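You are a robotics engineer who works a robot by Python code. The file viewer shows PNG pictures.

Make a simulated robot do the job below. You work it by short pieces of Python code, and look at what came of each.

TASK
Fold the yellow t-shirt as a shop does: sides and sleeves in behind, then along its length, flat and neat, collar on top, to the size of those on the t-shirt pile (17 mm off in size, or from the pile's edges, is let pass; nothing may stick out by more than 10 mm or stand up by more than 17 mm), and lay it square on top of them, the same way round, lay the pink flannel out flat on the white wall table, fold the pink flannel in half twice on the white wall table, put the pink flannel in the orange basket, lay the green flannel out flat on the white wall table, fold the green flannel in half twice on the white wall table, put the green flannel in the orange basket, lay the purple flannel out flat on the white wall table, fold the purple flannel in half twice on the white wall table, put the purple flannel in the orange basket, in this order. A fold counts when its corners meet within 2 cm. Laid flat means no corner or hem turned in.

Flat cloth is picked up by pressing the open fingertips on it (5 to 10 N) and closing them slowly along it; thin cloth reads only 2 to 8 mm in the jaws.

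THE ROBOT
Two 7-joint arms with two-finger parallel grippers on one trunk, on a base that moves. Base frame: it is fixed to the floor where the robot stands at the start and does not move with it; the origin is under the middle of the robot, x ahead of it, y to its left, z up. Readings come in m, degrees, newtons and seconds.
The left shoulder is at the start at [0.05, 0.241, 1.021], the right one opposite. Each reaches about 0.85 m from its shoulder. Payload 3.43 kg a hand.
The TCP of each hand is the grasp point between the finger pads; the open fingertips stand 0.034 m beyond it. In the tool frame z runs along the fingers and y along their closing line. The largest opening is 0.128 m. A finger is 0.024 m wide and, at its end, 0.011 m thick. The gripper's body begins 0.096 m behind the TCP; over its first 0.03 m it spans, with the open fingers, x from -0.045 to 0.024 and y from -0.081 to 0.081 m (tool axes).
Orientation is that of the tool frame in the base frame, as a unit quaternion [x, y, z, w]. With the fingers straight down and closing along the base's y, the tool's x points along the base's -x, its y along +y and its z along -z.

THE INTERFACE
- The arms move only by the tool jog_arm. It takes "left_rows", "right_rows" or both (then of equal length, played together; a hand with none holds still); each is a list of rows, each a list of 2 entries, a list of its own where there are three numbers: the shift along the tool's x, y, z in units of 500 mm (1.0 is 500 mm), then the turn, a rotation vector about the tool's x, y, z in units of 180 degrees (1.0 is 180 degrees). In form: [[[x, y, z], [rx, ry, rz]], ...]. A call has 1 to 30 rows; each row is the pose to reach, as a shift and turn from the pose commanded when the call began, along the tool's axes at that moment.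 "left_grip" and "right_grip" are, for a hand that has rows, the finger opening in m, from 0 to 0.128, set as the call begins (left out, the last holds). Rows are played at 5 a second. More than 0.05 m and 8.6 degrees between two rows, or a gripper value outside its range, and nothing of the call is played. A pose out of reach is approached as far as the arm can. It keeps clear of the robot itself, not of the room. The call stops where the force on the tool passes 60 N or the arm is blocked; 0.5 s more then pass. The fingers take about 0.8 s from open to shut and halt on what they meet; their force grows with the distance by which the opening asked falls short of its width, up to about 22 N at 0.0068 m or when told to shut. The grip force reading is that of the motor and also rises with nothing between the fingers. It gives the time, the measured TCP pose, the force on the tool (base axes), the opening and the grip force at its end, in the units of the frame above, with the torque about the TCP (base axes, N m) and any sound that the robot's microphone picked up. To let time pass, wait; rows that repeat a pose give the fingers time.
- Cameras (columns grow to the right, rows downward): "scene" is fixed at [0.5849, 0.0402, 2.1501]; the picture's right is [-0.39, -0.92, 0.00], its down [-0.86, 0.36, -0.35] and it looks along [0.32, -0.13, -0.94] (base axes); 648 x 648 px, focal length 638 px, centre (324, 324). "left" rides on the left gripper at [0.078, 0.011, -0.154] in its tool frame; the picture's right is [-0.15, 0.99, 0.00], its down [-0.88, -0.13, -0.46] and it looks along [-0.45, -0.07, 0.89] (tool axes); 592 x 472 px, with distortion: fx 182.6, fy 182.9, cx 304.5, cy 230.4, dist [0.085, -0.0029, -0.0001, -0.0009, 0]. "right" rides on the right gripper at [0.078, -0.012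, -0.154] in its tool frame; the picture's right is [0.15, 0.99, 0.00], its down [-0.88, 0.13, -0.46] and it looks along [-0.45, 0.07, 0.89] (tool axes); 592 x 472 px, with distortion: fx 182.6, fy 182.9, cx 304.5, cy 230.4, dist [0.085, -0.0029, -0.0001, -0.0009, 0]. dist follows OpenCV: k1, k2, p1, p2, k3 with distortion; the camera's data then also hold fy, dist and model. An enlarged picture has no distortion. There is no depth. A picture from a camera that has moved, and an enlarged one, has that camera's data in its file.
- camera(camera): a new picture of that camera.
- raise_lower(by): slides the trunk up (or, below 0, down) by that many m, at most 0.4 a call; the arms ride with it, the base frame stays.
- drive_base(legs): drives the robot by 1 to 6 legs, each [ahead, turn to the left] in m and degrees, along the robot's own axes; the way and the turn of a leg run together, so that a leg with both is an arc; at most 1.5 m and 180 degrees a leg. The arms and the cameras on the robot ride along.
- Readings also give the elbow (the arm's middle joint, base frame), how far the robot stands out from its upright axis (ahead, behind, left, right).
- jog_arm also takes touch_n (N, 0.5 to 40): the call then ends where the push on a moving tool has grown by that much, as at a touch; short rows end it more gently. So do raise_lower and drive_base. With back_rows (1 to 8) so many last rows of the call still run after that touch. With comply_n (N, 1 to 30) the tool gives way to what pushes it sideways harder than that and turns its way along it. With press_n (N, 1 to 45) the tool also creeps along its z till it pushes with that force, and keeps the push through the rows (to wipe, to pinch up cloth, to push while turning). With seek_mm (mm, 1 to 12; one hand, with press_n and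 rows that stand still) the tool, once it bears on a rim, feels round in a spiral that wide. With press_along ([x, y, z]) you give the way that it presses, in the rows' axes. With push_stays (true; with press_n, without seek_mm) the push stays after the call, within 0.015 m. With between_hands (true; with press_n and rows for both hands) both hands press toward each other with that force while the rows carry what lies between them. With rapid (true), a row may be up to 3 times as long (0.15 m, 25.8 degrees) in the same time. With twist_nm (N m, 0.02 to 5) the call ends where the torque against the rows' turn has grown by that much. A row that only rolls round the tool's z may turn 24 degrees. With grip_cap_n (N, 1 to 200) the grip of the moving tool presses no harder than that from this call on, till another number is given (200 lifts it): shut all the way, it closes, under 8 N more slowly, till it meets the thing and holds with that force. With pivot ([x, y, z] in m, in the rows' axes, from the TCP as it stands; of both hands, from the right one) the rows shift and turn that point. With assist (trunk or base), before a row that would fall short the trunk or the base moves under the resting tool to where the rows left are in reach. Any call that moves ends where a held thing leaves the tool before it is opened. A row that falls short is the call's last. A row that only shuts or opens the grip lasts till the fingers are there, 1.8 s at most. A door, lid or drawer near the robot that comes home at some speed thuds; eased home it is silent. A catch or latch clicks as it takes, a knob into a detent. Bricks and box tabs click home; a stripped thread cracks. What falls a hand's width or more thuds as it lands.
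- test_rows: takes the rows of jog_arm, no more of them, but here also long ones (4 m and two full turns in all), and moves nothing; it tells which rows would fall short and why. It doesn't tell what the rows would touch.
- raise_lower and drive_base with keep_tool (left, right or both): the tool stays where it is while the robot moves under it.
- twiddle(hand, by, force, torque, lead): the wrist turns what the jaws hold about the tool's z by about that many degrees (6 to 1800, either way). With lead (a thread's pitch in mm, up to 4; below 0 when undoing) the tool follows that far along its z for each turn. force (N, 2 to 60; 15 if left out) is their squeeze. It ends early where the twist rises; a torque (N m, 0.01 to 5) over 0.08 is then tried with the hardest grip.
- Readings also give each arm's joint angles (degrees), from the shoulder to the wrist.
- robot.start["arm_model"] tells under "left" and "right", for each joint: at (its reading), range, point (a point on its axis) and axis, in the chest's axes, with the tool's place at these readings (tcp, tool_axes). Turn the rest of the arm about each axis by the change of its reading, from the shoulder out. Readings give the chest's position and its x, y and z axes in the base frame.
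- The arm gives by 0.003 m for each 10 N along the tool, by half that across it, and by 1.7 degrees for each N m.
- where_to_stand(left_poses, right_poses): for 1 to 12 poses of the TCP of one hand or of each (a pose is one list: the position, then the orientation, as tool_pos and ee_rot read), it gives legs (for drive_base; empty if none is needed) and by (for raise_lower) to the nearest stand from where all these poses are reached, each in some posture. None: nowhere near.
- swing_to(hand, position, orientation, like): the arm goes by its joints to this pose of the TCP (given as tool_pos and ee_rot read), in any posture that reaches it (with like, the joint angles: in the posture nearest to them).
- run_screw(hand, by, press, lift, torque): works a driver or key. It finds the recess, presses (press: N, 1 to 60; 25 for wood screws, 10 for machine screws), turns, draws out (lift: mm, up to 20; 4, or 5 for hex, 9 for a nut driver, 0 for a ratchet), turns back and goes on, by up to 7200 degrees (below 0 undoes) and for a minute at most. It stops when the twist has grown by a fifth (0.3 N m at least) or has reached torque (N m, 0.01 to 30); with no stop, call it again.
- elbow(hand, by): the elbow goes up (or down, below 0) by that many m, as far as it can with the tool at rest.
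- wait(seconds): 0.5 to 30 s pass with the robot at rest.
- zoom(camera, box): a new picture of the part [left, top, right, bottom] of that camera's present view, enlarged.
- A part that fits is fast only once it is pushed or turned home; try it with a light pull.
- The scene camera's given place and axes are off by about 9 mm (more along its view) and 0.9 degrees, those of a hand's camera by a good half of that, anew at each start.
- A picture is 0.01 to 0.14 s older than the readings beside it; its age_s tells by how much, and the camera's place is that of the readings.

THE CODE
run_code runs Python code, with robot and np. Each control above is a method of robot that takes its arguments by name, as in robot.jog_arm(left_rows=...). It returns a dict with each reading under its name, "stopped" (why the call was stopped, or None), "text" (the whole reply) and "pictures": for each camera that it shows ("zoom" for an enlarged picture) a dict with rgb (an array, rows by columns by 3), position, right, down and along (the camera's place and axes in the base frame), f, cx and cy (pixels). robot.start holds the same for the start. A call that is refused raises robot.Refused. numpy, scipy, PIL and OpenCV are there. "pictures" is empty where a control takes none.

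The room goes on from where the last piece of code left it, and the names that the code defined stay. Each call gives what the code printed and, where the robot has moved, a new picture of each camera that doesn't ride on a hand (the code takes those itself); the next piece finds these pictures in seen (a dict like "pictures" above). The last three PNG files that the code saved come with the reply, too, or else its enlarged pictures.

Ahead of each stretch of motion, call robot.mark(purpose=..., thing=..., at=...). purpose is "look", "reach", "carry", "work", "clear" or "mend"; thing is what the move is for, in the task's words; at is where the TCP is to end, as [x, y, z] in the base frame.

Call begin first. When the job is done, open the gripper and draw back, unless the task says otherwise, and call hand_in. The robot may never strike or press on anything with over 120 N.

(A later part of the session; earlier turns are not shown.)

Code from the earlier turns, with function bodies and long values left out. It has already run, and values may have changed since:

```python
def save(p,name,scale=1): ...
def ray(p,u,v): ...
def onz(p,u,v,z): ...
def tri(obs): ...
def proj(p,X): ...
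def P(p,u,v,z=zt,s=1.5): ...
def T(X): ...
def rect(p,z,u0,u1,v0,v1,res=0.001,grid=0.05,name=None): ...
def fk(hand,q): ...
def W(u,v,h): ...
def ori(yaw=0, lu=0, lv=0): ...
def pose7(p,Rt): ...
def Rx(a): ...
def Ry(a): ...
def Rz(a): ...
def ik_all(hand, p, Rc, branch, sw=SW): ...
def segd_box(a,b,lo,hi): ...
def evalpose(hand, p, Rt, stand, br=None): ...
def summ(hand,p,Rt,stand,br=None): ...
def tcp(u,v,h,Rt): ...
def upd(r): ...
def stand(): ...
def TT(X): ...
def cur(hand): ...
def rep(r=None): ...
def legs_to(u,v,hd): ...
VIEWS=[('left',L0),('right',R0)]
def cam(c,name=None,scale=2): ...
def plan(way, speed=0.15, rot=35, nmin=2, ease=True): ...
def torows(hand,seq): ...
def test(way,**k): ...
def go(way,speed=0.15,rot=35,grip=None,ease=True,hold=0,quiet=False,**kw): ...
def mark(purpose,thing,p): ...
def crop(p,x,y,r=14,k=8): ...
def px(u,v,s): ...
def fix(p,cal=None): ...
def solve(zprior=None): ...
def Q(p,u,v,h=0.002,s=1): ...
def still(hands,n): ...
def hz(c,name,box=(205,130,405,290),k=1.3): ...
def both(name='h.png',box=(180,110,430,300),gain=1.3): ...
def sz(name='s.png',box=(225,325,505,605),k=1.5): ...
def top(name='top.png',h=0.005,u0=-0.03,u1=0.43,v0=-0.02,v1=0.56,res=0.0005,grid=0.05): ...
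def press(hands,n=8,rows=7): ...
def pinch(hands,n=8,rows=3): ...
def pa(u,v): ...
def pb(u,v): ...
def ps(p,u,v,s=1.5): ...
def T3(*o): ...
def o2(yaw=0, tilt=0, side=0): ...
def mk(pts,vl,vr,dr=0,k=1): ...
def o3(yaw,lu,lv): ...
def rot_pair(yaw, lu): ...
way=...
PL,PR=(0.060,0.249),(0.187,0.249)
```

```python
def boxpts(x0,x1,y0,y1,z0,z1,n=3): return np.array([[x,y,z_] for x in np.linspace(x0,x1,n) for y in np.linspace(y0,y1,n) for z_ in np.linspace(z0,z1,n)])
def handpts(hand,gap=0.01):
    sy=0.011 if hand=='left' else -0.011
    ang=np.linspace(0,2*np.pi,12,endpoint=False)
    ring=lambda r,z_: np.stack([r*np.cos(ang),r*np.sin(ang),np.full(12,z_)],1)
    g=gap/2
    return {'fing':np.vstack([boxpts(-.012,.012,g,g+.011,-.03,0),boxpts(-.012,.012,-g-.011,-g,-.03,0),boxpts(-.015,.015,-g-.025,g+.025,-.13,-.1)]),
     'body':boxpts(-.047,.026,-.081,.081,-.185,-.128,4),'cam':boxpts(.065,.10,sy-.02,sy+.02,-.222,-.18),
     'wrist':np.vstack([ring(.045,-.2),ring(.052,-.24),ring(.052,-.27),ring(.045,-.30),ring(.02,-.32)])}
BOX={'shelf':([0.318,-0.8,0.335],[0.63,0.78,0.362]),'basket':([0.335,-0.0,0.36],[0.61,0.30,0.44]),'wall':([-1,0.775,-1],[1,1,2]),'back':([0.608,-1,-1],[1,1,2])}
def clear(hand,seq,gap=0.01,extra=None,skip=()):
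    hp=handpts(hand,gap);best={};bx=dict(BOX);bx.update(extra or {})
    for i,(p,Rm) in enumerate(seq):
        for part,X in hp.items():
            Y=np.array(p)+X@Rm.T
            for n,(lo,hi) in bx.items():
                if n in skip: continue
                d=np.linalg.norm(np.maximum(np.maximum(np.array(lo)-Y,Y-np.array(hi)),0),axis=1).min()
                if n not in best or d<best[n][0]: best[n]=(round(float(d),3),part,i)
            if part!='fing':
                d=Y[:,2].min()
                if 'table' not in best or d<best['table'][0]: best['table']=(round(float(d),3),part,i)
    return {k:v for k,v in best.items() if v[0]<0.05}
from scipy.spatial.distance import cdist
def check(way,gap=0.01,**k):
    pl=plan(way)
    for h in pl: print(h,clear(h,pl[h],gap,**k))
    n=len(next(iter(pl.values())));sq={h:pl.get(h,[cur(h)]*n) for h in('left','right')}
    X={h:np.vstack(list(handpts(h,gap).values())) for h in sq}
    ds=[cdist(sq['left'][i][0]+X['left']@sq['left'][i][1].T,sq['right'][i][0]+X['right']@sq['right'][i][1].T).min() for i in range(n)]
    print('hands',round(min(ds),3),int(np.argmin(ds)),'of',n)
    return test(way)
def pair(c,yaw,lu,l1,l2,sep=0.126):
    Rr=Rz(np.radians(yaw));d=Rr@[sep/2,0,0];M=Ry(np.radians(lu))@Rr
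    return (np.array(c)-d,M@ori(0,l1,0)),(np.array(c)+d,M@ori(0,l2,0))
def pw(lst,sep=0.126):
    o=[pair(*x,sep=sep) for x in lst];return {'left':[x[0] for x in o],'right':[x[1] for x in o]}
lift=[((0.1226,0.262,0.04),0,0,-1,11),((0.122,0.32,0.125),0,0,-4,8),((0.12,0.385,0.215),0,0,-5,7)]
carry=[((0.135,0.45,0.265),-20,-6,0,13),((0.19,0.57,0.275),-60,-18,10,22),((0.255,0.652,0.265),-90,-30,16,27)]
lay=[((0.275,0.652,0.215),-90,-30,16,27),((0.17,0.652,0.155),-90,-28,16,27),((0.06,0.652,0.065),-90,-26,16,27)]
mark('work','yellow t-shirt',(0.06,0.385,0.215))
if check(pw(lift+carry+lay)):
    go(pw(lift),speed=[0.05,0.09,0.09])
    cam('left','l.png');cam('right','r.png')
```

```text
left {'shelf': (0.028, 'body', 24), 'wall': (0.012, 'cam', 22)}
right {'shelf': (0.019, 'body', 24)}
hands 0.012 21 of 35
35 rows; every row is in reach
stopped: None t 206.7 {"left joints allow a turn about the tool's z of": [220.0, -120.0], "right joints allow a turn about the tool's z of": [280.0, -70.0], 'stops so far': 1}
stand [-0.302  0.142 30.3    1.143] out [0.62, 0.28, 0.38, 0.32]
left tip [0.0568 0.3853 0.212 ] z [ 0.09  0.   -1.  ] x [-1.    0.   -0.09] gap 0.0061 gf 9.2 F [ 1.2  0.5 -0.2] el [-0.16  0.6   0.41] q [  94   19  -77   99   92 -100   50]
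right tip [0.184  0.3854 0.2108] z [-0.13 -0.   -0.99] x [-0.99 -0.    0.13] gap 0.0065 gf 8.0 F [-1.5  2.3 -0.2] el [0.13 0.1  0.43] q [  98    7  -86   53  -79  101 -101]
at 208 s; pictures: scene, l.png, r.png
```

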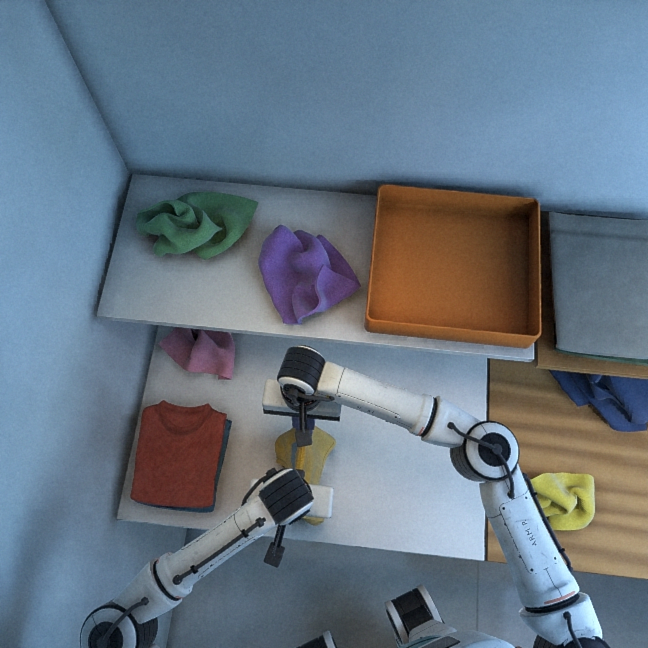

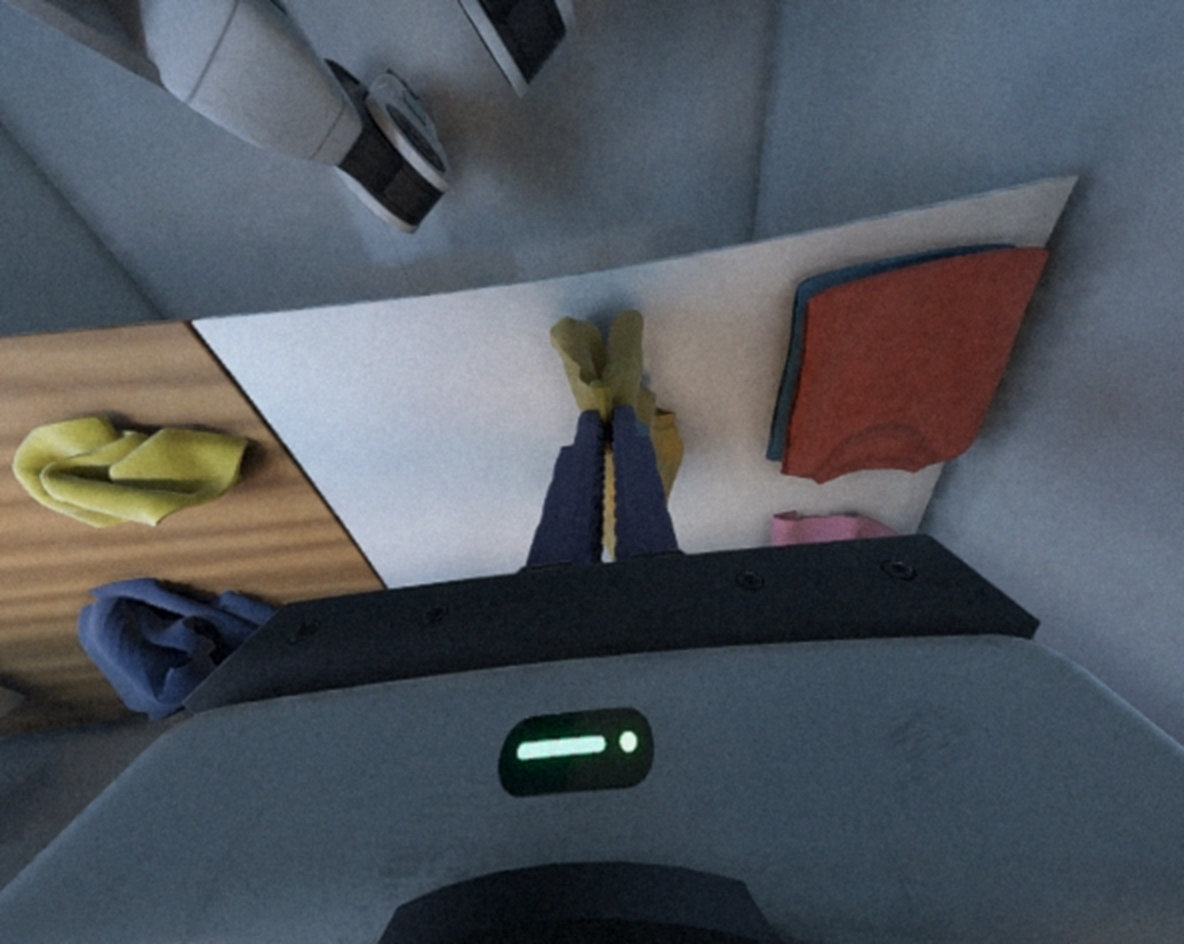

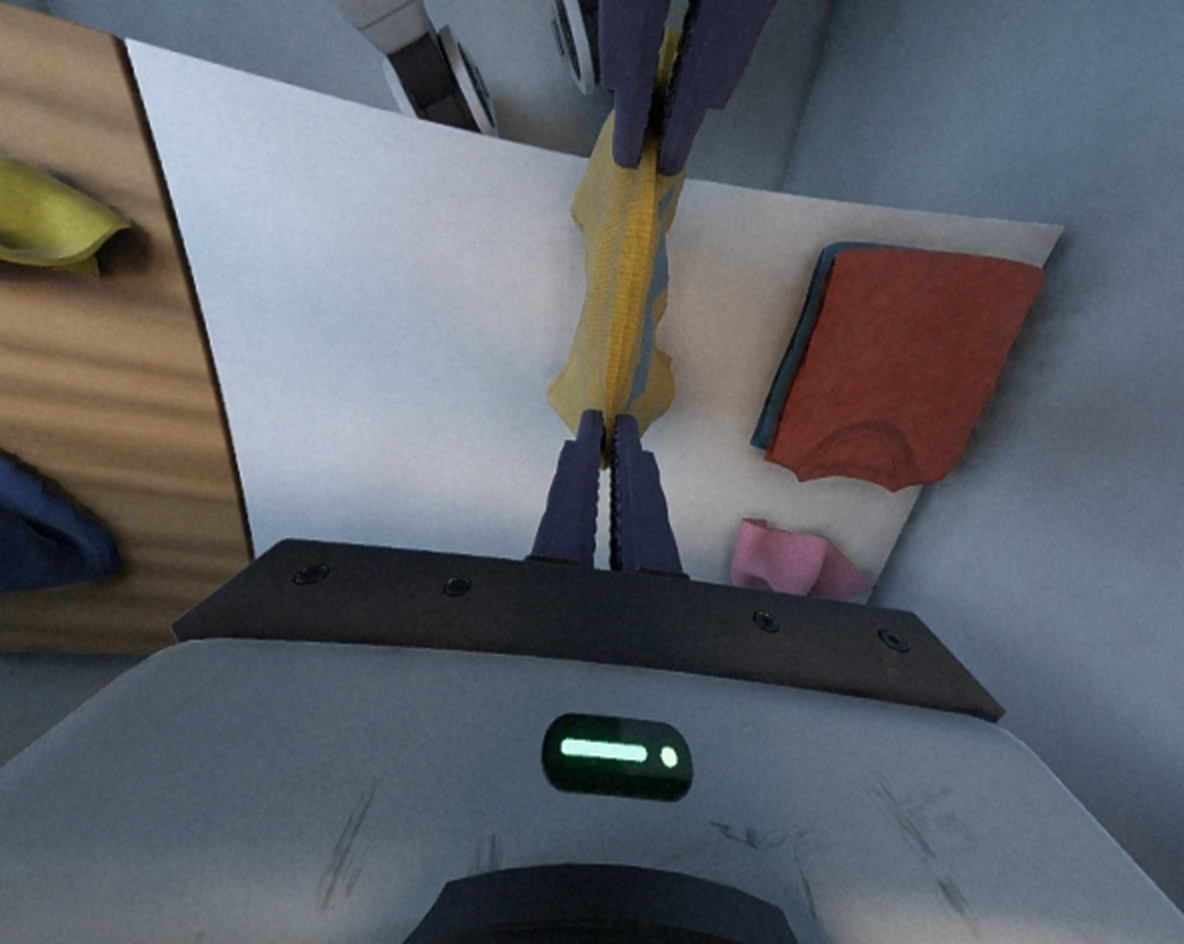

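```python
a=hz('left','a.png',box=(245,135,375,260),k=1.5);b=hz('right','b.png',box=(220,40,400,240),k=1.5);q1=sz('s1.png',box=(250,420,365,535))
```

```text
at 208 s; pictures: a.png, b.png, s1.png
```

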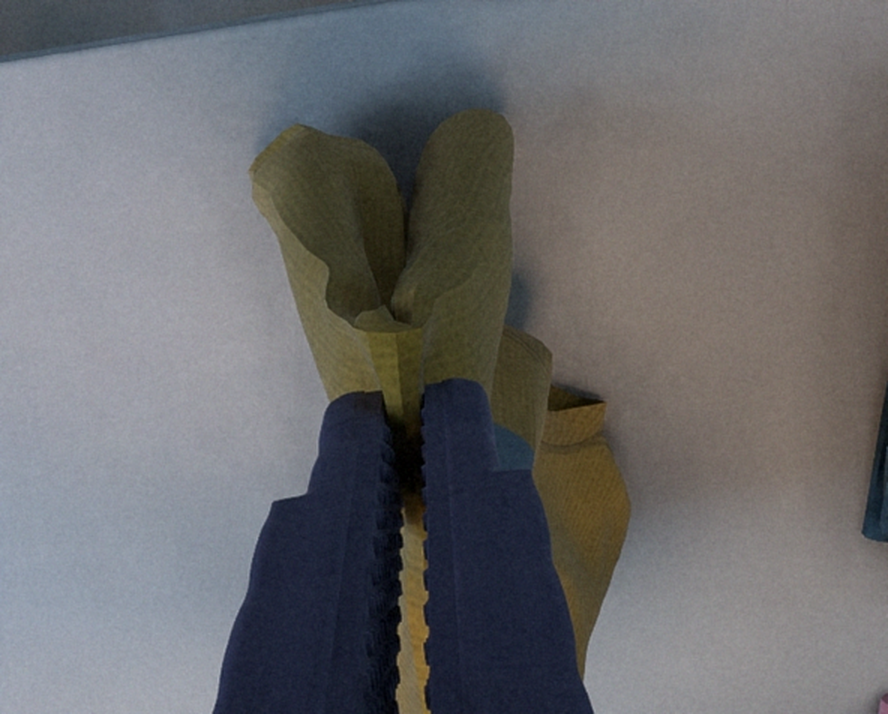

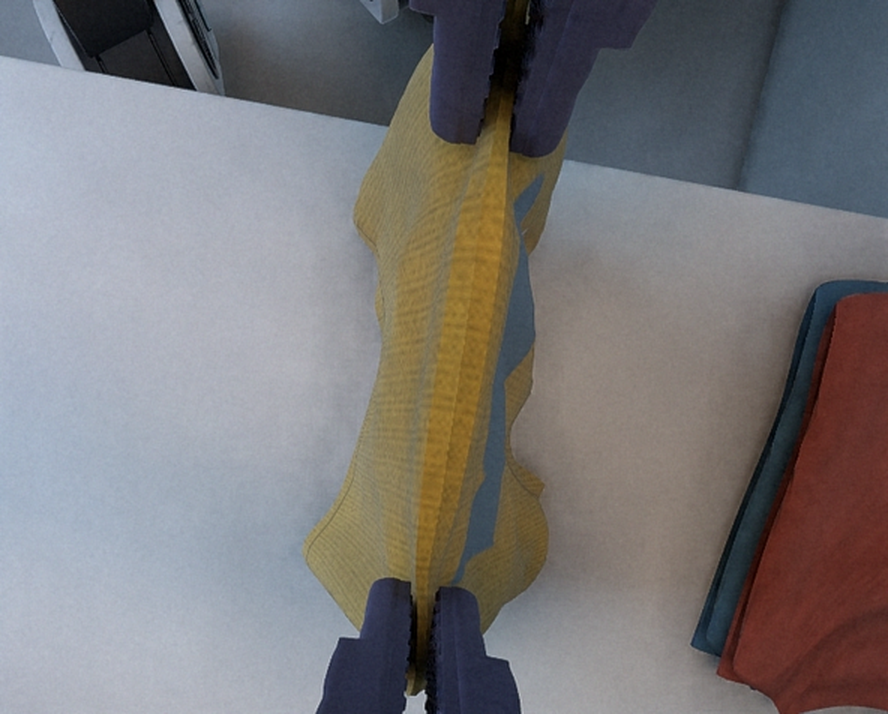

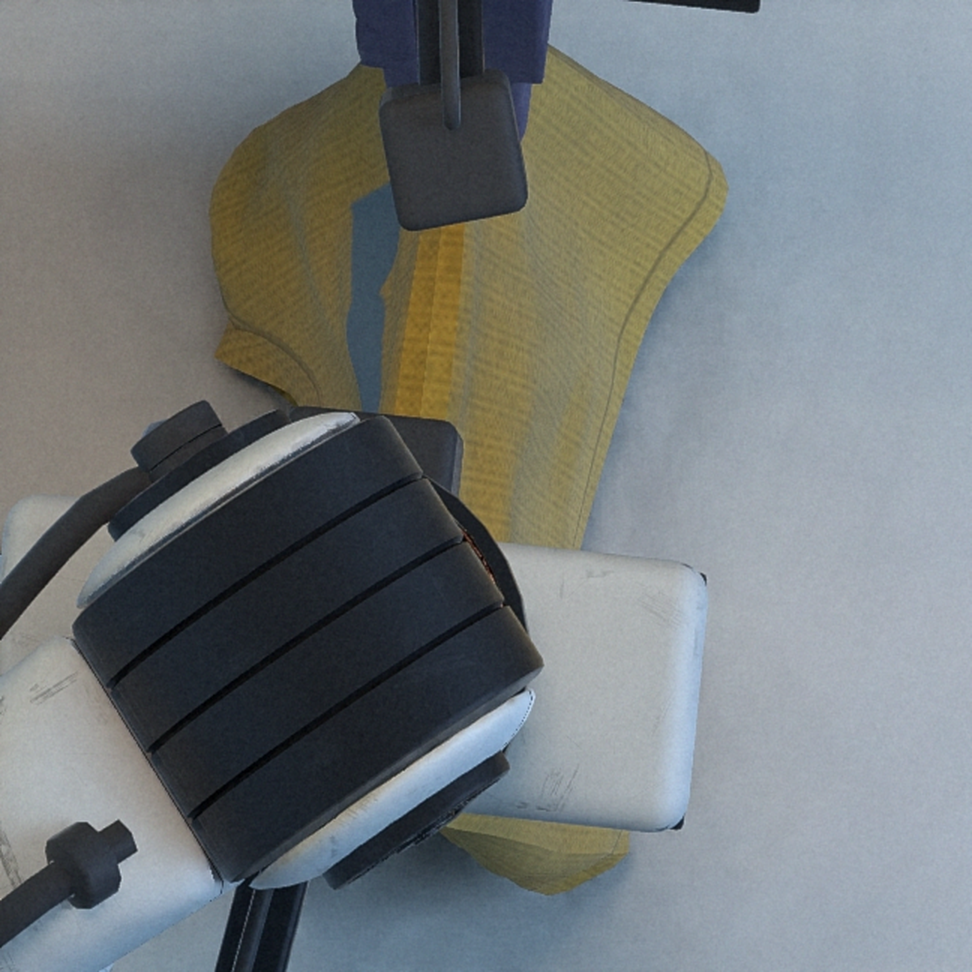

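```python
carry=[((0.135,0.45,0.265),-22,-8,0,15),((0.19,0.555,0.275),-62,-22,12,27),((0.245,0.635,0.27),-86,-34,18,32),((0.275,0.651,0.255),-90,-40,18,32)]
lay=[((0.30,0.651,0.2),-90,-42,18,32),((0.17,0.651,0.155),-90,-32,18,32),((0.06,0.651,0.065),-90,-26,18,32)]
s=stand()
for h,w in pw(carry+lay).items():
    for p,Rm in w[2:]: print(h,summ(h,tcp(*p,Rm),Rm,s))
mark('carry','yellow t-shirt',(0.275,0.714,0.255))
if check(pw(carry+lay)):
    go(pw(carry),speed=0.09,rot=22)
    cam('left','l.png');cam('right','r.png');q1=sz('s1.png',box=(110,310,300,500))
```

```text
left sw -36..141 q@59 [ 85  21 -57  60  49 -83 -81] el [-0.18  0.61  0.37] wall(min sw) 0.28 wall 0.10 shelf 0.21
left sw -42..141 q@59 [ 82  21 -57  56  48 -71 -85] el [-0.17  0.61  0.36] wall(min sw) 0.27 wall 0.10 shelf 0.18
left sw -45..141 q@59 [ 78  18 -58  50  45 -61 -84] el [-0.16  0.59  0.33] wall(min sw) 0.28 wall 0.12 shelf 0.14
left sw -33..135 q@59 [ 65  35 -52  82  44 -79 -80] el [-0.25  0.64  0.29] wall(min sw) 0.29 wall 0.07 shelf 0.23
left sw -33..129 q@59 [ 43  46 -41  99  40 -81 -81] el [-0.35  0.64  0.23] wall(min sw) 0.32 wall 0.07 shelf 0.32
right sw 33..150 q@59 [  83   -4  -60   61 -139   77  -17] el [0.11 0.15 0.36] wall(min sw) 0.53 wall 0.56 shelf 0.16
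right sw 42..150 q@59 [  81   -7  -62   57 -148   71  -14] el [0.1  0.16 0.34] wall(min sw) 0.54 wall 0.55 shelf 0.16
right sw 48..150 q@59 [  76   -6  -65   53 -152   63  -14] el [0.1  0.15 0.32] wall(min sw) 0.55 wall 0.56 shelf 0.12
right sw 45..150 q@59 [  70   -7  -69   70 -151   75    2] el [0.08 0.15 0.29] wall(min sw) 0.55 wall 0.56 shelf 0.18
right sw 51..132 q@59 [  61  -11  -79   75 -156   75   16] el [0.05 0.16 0.24] wall(min sw) 0.55 wall 0.55 shelf 0.22
left {'shelf': (0.03, 'body', 17), 'wall': (0.022, 'cam', 27)}
right {'shelf': (0.017, 'body', 16)}
hands 0.017 14 of 28
28 rows; every row is in reach
stopped: None t 213.4 {"left joints allow a turn about the tool's z of": [90.0, -290.0], "right joints allow a turn about the tool's z of": [190.0, -170.0], 'stops so far': 1}
stand [-0.302  0.142 30.3    1.144] out [0.8, 0.28, 0.42, 0.29]
left tip [0.2755 0.7128 0.2549] z [ 0.61  0.31 -0.73] x [-0.2   0.95  0.24] gap 0.0049 gf 22.1 F [-1.1  1.7 -0.4] el [-0.19  0.62  0.4 ] q [ 93  24 -82  56  65 -62 -78]
right tip [0.275  0.5879 0.2539] z [ 0.54  0.53 -0.65] x [-0.34  0.85  0.41] gap 0.0061 gf 7.0 F [-2.2  0.9  1.6] el [0.11 0.14 0.43] q [ 100   -3  -98   58 -118   56    1]
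at 215 s; pictures: scene, l.png, r.png, s1.png
```

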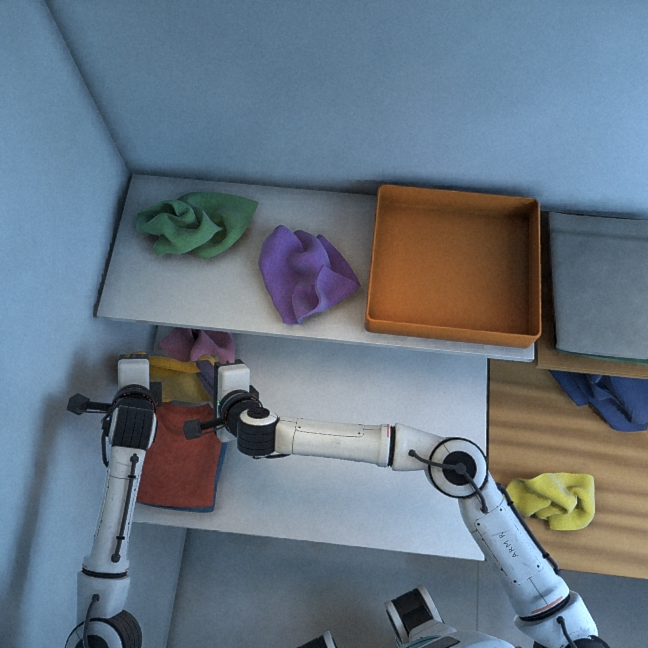

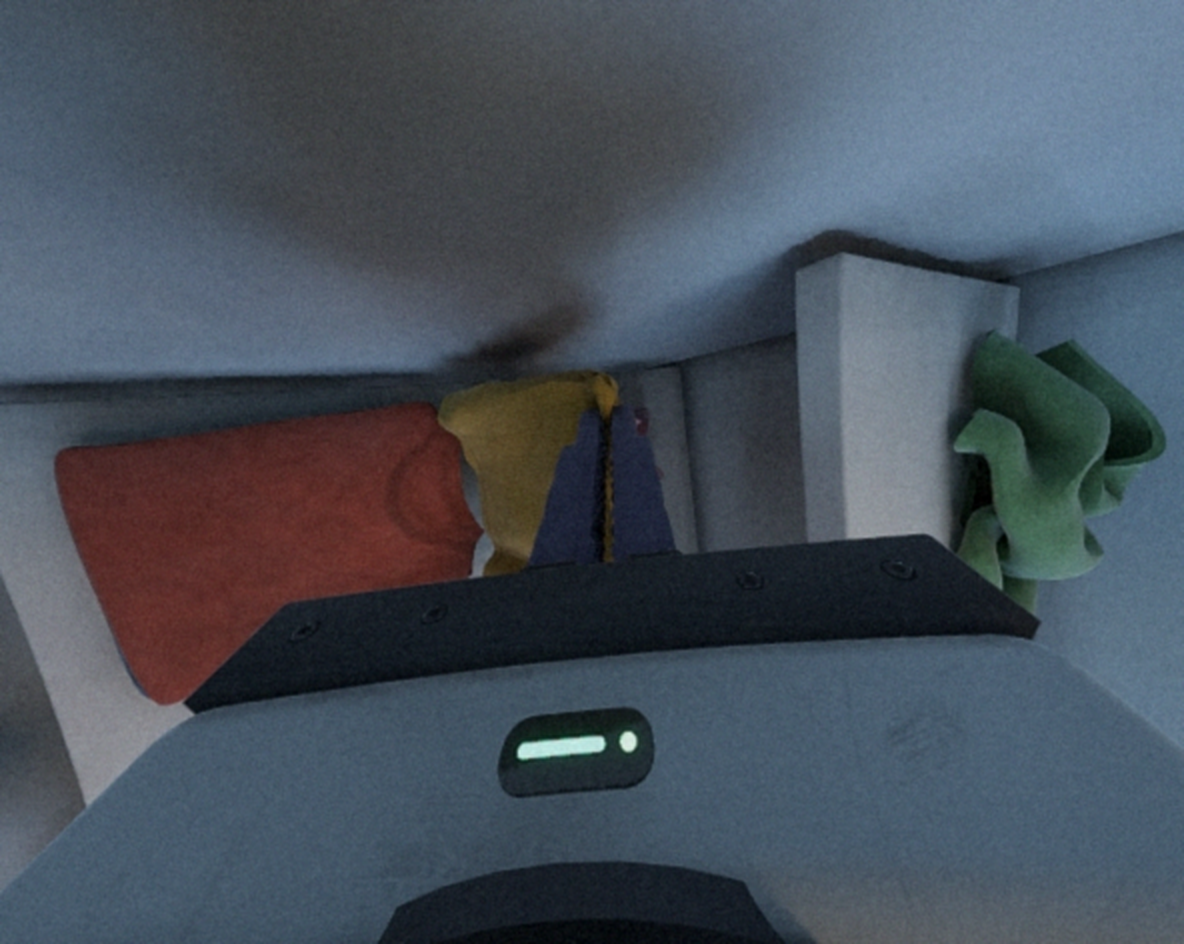

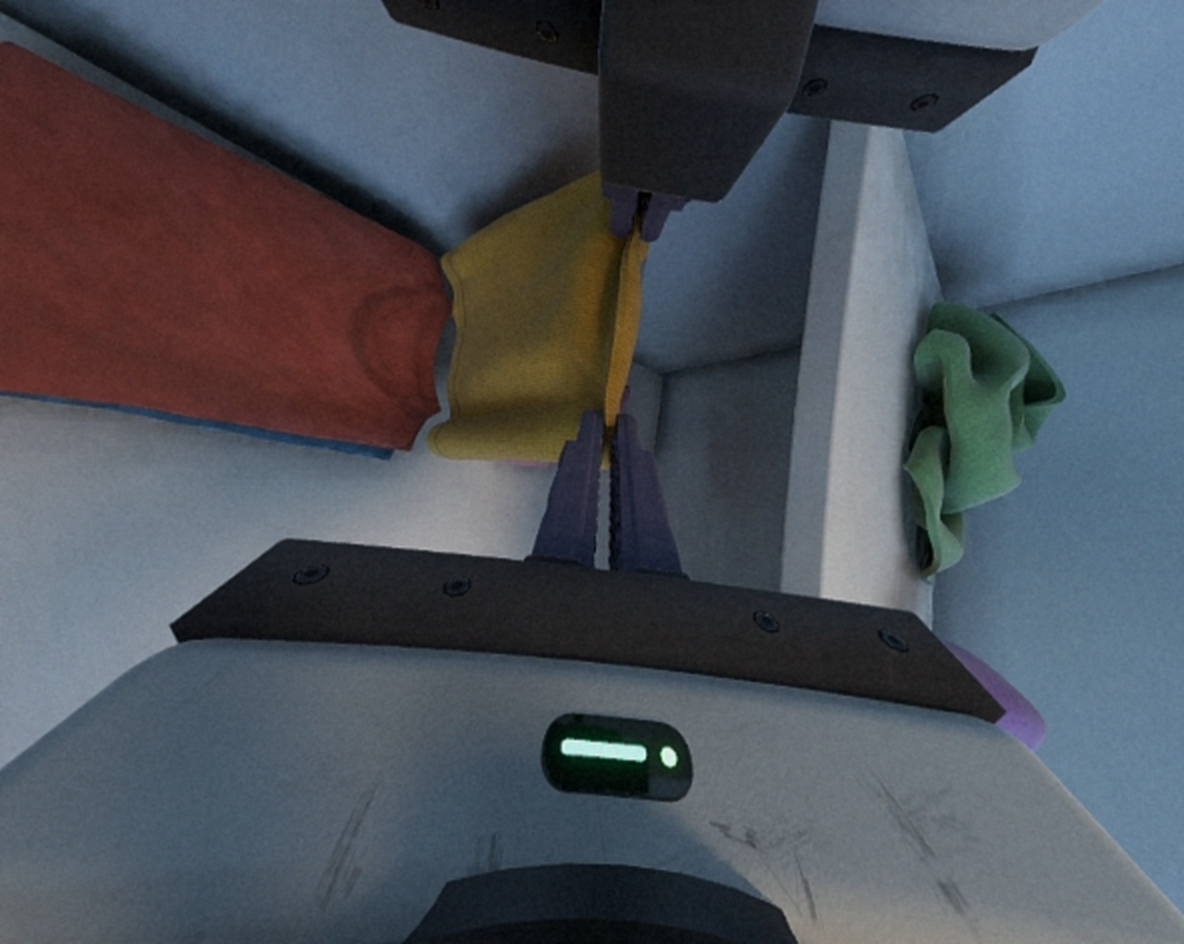

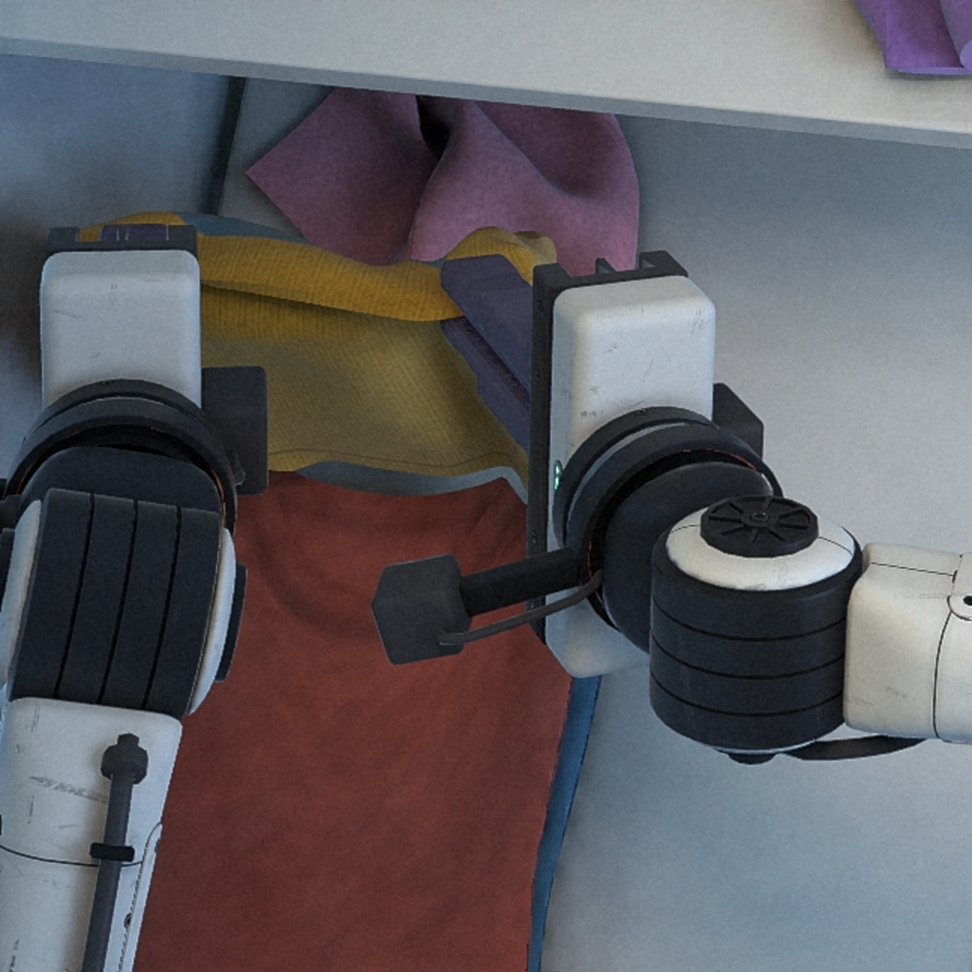

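```python
def last(c):
    p=[v for k,v in VIEWS if k==c][-1];p['who']=c;return p
La,Ra=last('left'),last('right')
print('hem left',T3((fix(La),)+px(440,412,2),(fix(Ra),)+px(442,262,2)))
print('hem mid',T3((fix(La),)+px(481,490,2),(fix(Ra),)+px(452,335,2),ps(q1,350,463)))
print('hem mid2',T3((fix(Ra),)+px(449,385,2),ps(q1,440,476)))
for hh in (0.07,0.08): print(hh,Q(Ra,428,440,hh,2),Q(Ra,442,262,hh,2),Q(Ra,452,335,hh,2))
a=hz('left','a.png',box=(190,150,350,300),k=1.5);b=hz('right','b.png',box=(190,70,360,250),k=1.5)
```

```text
hem left (array([0.2358, 0.7385, 0.0539]), [0.001, 0.001])
hem mid (array([0.2452, 0.6663, 0.0866]), [0.004, 0.0044, 0.002])
hem mid2 (array([0.241 , 0.6239, 0.0986]), [0.0003, 0.0003])
0.07 [0.2417 0.5801 0.07  ] [0.2304 0.73   0.07  ] [0.2464 0.6739 0.07  ]
0.08 [0.2386 0.5794 0.08  ] [0.2277 0.7247 0.08  ] [0.2432 0.6703 0.08  ]
at 215 s; pictures: a.png, b.png
```

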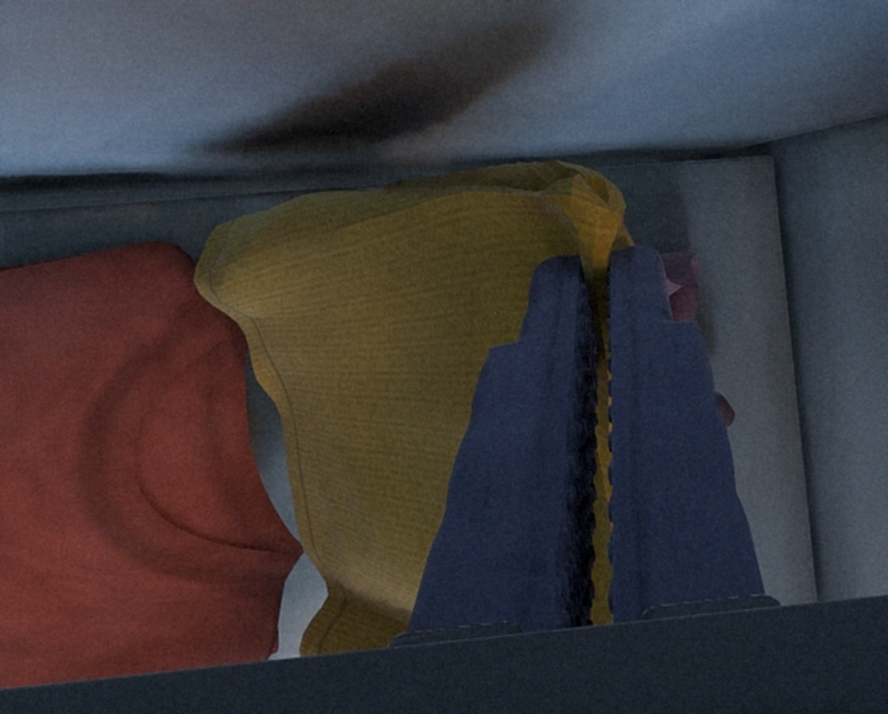

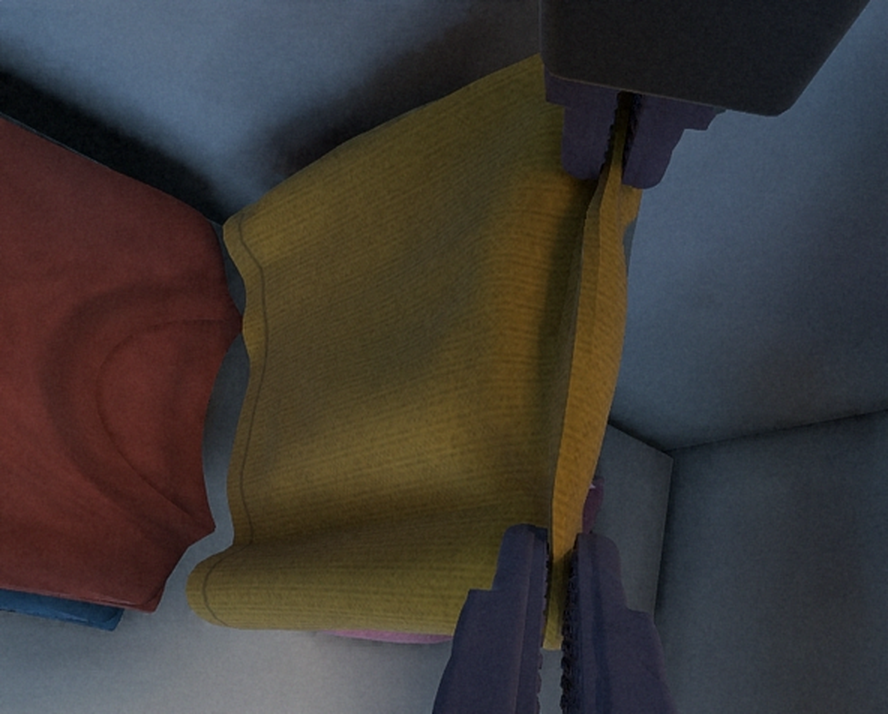

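```python
w1=[((0.298,0.651,0.232),-90,-43,18,32),((0.303,0.651,0.197),-90,-43,18,32)]
w2=[((0.265,0.651,0.196),-90,-41,18,32),((0.215,0.651,0.188),-90,-37,18,32)]
mark('carry','yellow t-shirt',(0.058,0.714,0.065))
if check(pw(w1+w2)):
    r=go(pw(w1),speed=0.05,quiet=True)
    a=hz('left','a.png',box=(150,130,370,320),k=1.3);b=hz('right','b.png',box=(150,60,380,280),k=1.3);rep()
```

```text
left {'shelf': (0.03, 'body', 2), 'wall': (0.022, 'cam', 7)}
right {'shelf': (0.017, 'body', 2)}
hands 0.016 0 of 8
8 rows; every row is in reach
stand [-0.302  0.142 30.3    1.144] out [0.82, 0.28, 0.4, 0.3]
left tip [0.3033 0.714  0.1966] z [ 0.65  0.31 -0.69] x [-0.21  0.95  0.23] gap 0.0049 gf 22.5 F [-0.3  1.9 -0.9] el [-0.17  0.61  0.37] q [ 86  21 -82  51  61 -52 -76]
right tip [0.3034 0.5889 0.1967] z [ 0.58  0.53 -0.62] x [-0.36  0.85  0.39] gap 0.0059 gf 7.4 F [-1.8  1.8 -0.4] el [0.11 0.15 0.4 ] q [  94   -4 -102   53 -125   50    3]
at 217 s; pictures: scene, a.png, b.png
```

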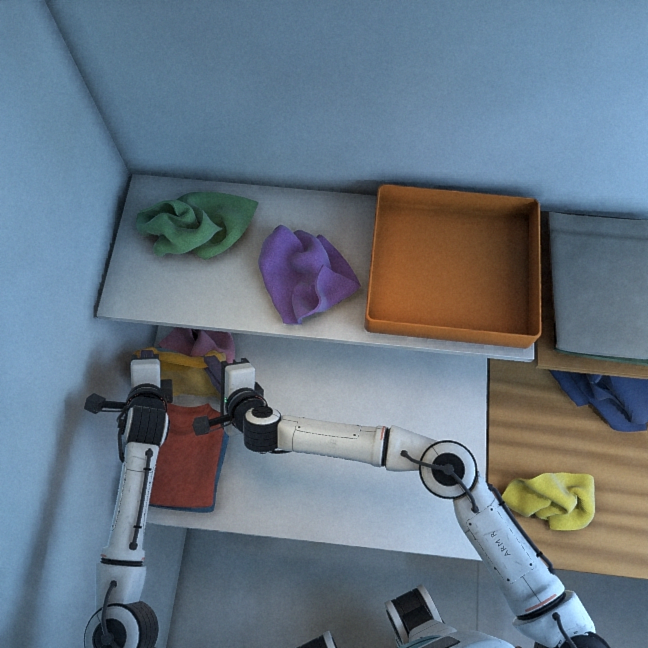

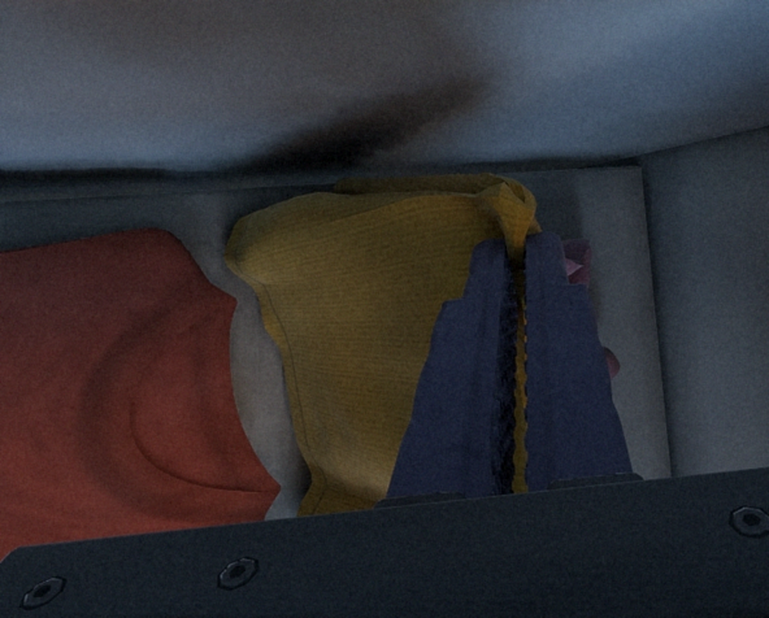

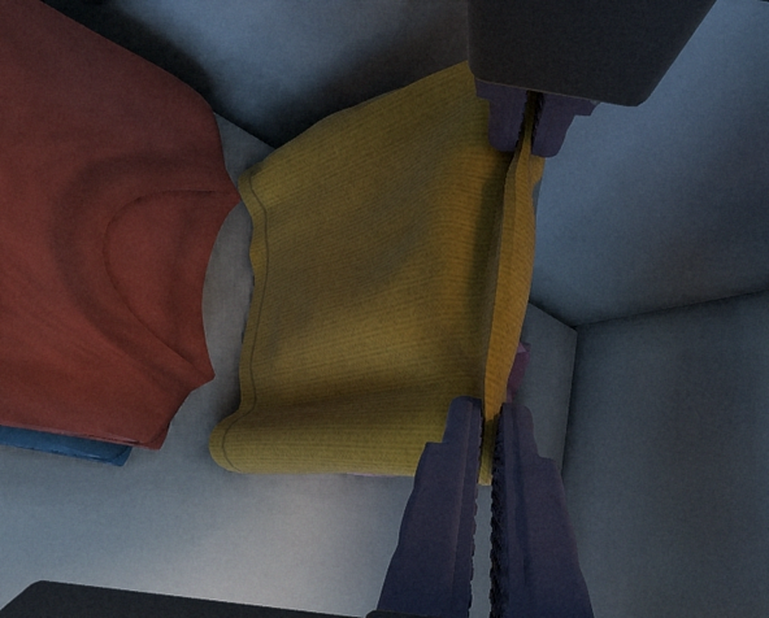

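```python
r=go(pw(w2),speed=0.05,quiet=True)
a=hz('left','a.png',box=(150,130,370,320),k=1.3);b=hz('right','b.png',box=(150,60,380,280),k=1.3);rep()
q1=sz('s1.png',box=(110,310,300,500))
```

```text
stand [-0.302  0.142 30.3    1.143] out [0.75, 0.28, 0.47, 0.3]
left tip [0.2146 0.7145 0.1885] z [ 0.57  0.3  -0.76] x [-0.19  0.95  0.24] gap 0.0049 gf 21.5 F [-0.   2.1  0.5] el [-0.24  0.65  0.38] q [ 88  36 -85  74  62 -61 -70]
right tip [0.2151 0.5879 0.1887] z [ 0.51  0.53 -0.68] x [-0.31  0.85  0.42] gap 0.0059 gf 7.0 F [-2.4  1.8  0. ] el [0.11 0.15 0.41] q [  96   -4 -101   67 -125   58   15]
at 220 s; pictures: scene, a.png, b.png, s1.png
```

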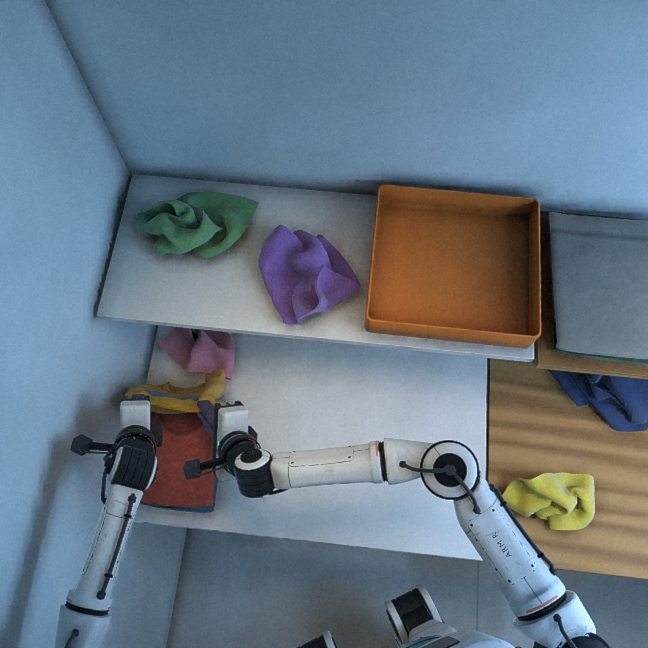

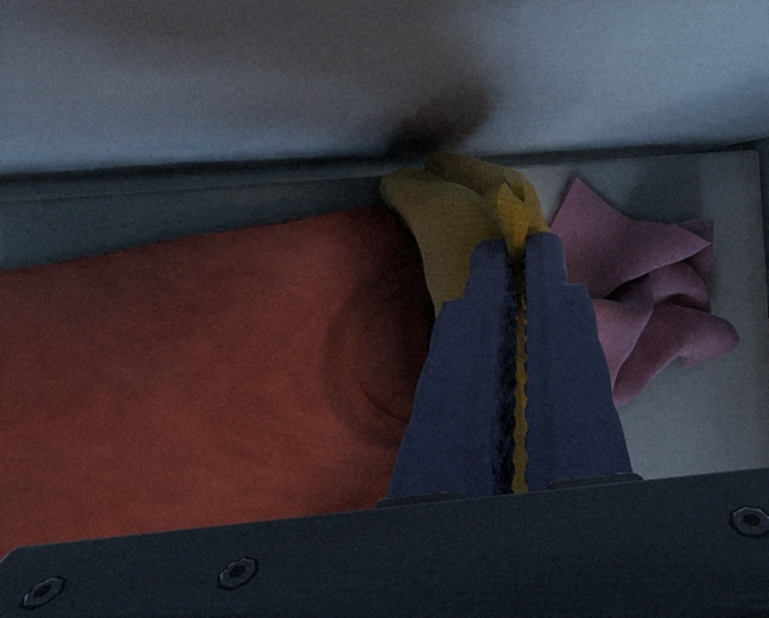

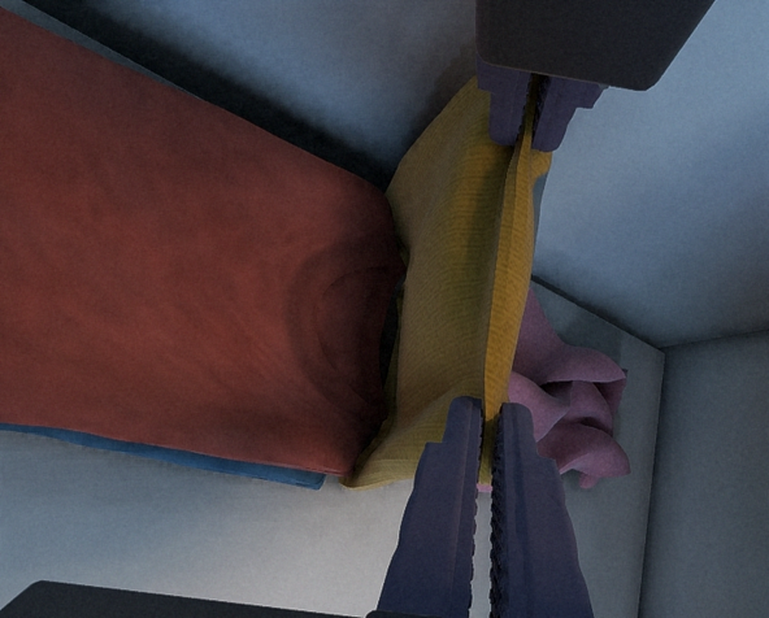

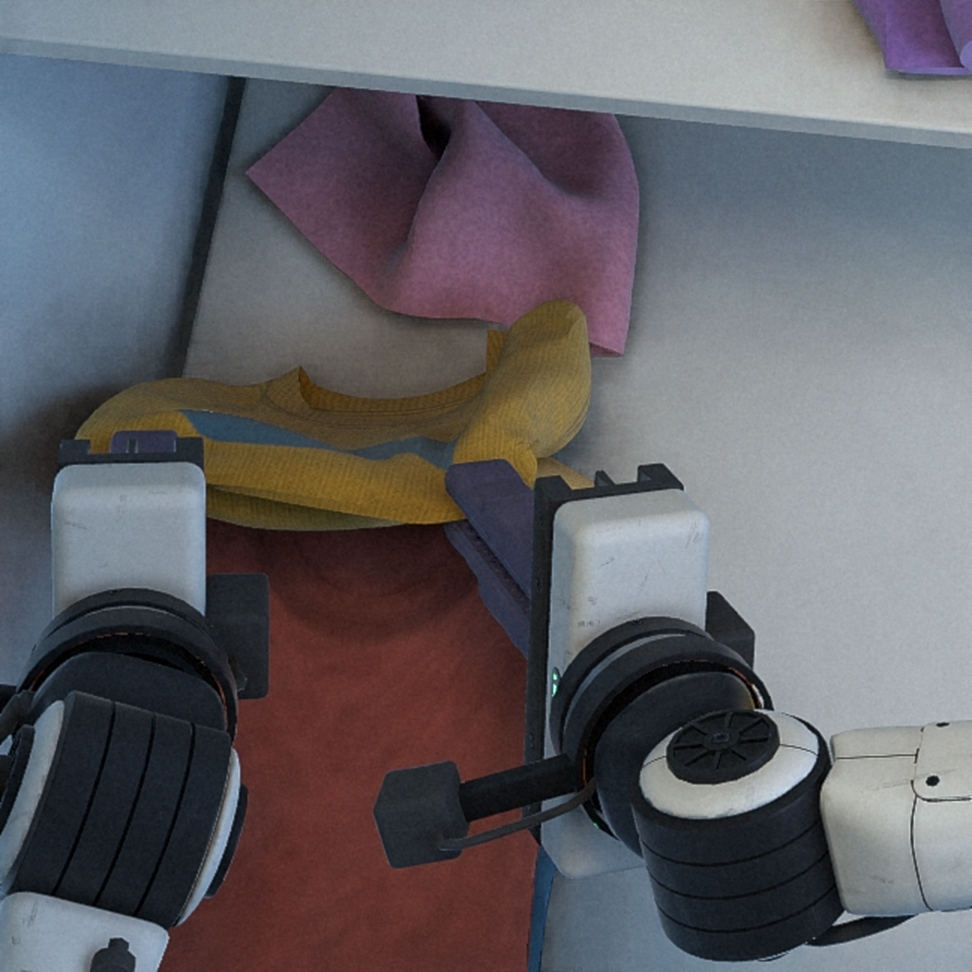

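```python
w3=[((0.165,0.651,0.168),-90,-34,17,30),((0.12,0.651,0.13),-90,-31,17,29),((0.085,0.651,0.094),-90,-29,17,29)]
if check(pw(w3)):
    r=go(pw(w3),speed=0.05)
    a=hz('left','a.png',box=(250,120,480,320),k=1.3);b=hz('right','b.png',box=(250,50,500,290),k=1.3)
    q1=sz('s1.png',box=(100,360,270,530))
```

```text
left {'wall': (0.018, 'cam', 7)}
right {}
hands 0.014 6 of 8
8 rows; every row is in reach
stopped: None t 224.4 {"left joints allow a turn about the tool's z of": [110.0, -300.0], "right joints allow a turn about the tool's z of": [160.0, -100.0], 'stops so far': 1}
stand [-0.302  0.142 30.3    1.144] out [0.64, 0.28, 0.54, 0.3]
left tip [0.0851 0.7145 0.0941] z [ 0.46  0.3  -0.84] x [-0.14  0.96  0.26] gap 0.0049 gf 22.3 F [0.4 0.9 1.8] el [-0.34  0.68  0.35] q [ 81  54 -90  97  57 -62 -64]
right tip [0.086  0.5873 0.0927] z [ 0.43  0.48 -0.76] x [-0.24  0.88  0.42] gap 0.005 gf 22.0 F [-1.1  1.3 -0.4] el [0.08 0.18 0.37] q [  89  -12 -105   73 -128   64   32]
at 225 s; pictures: scene, a.png, b.png, s1.png
```

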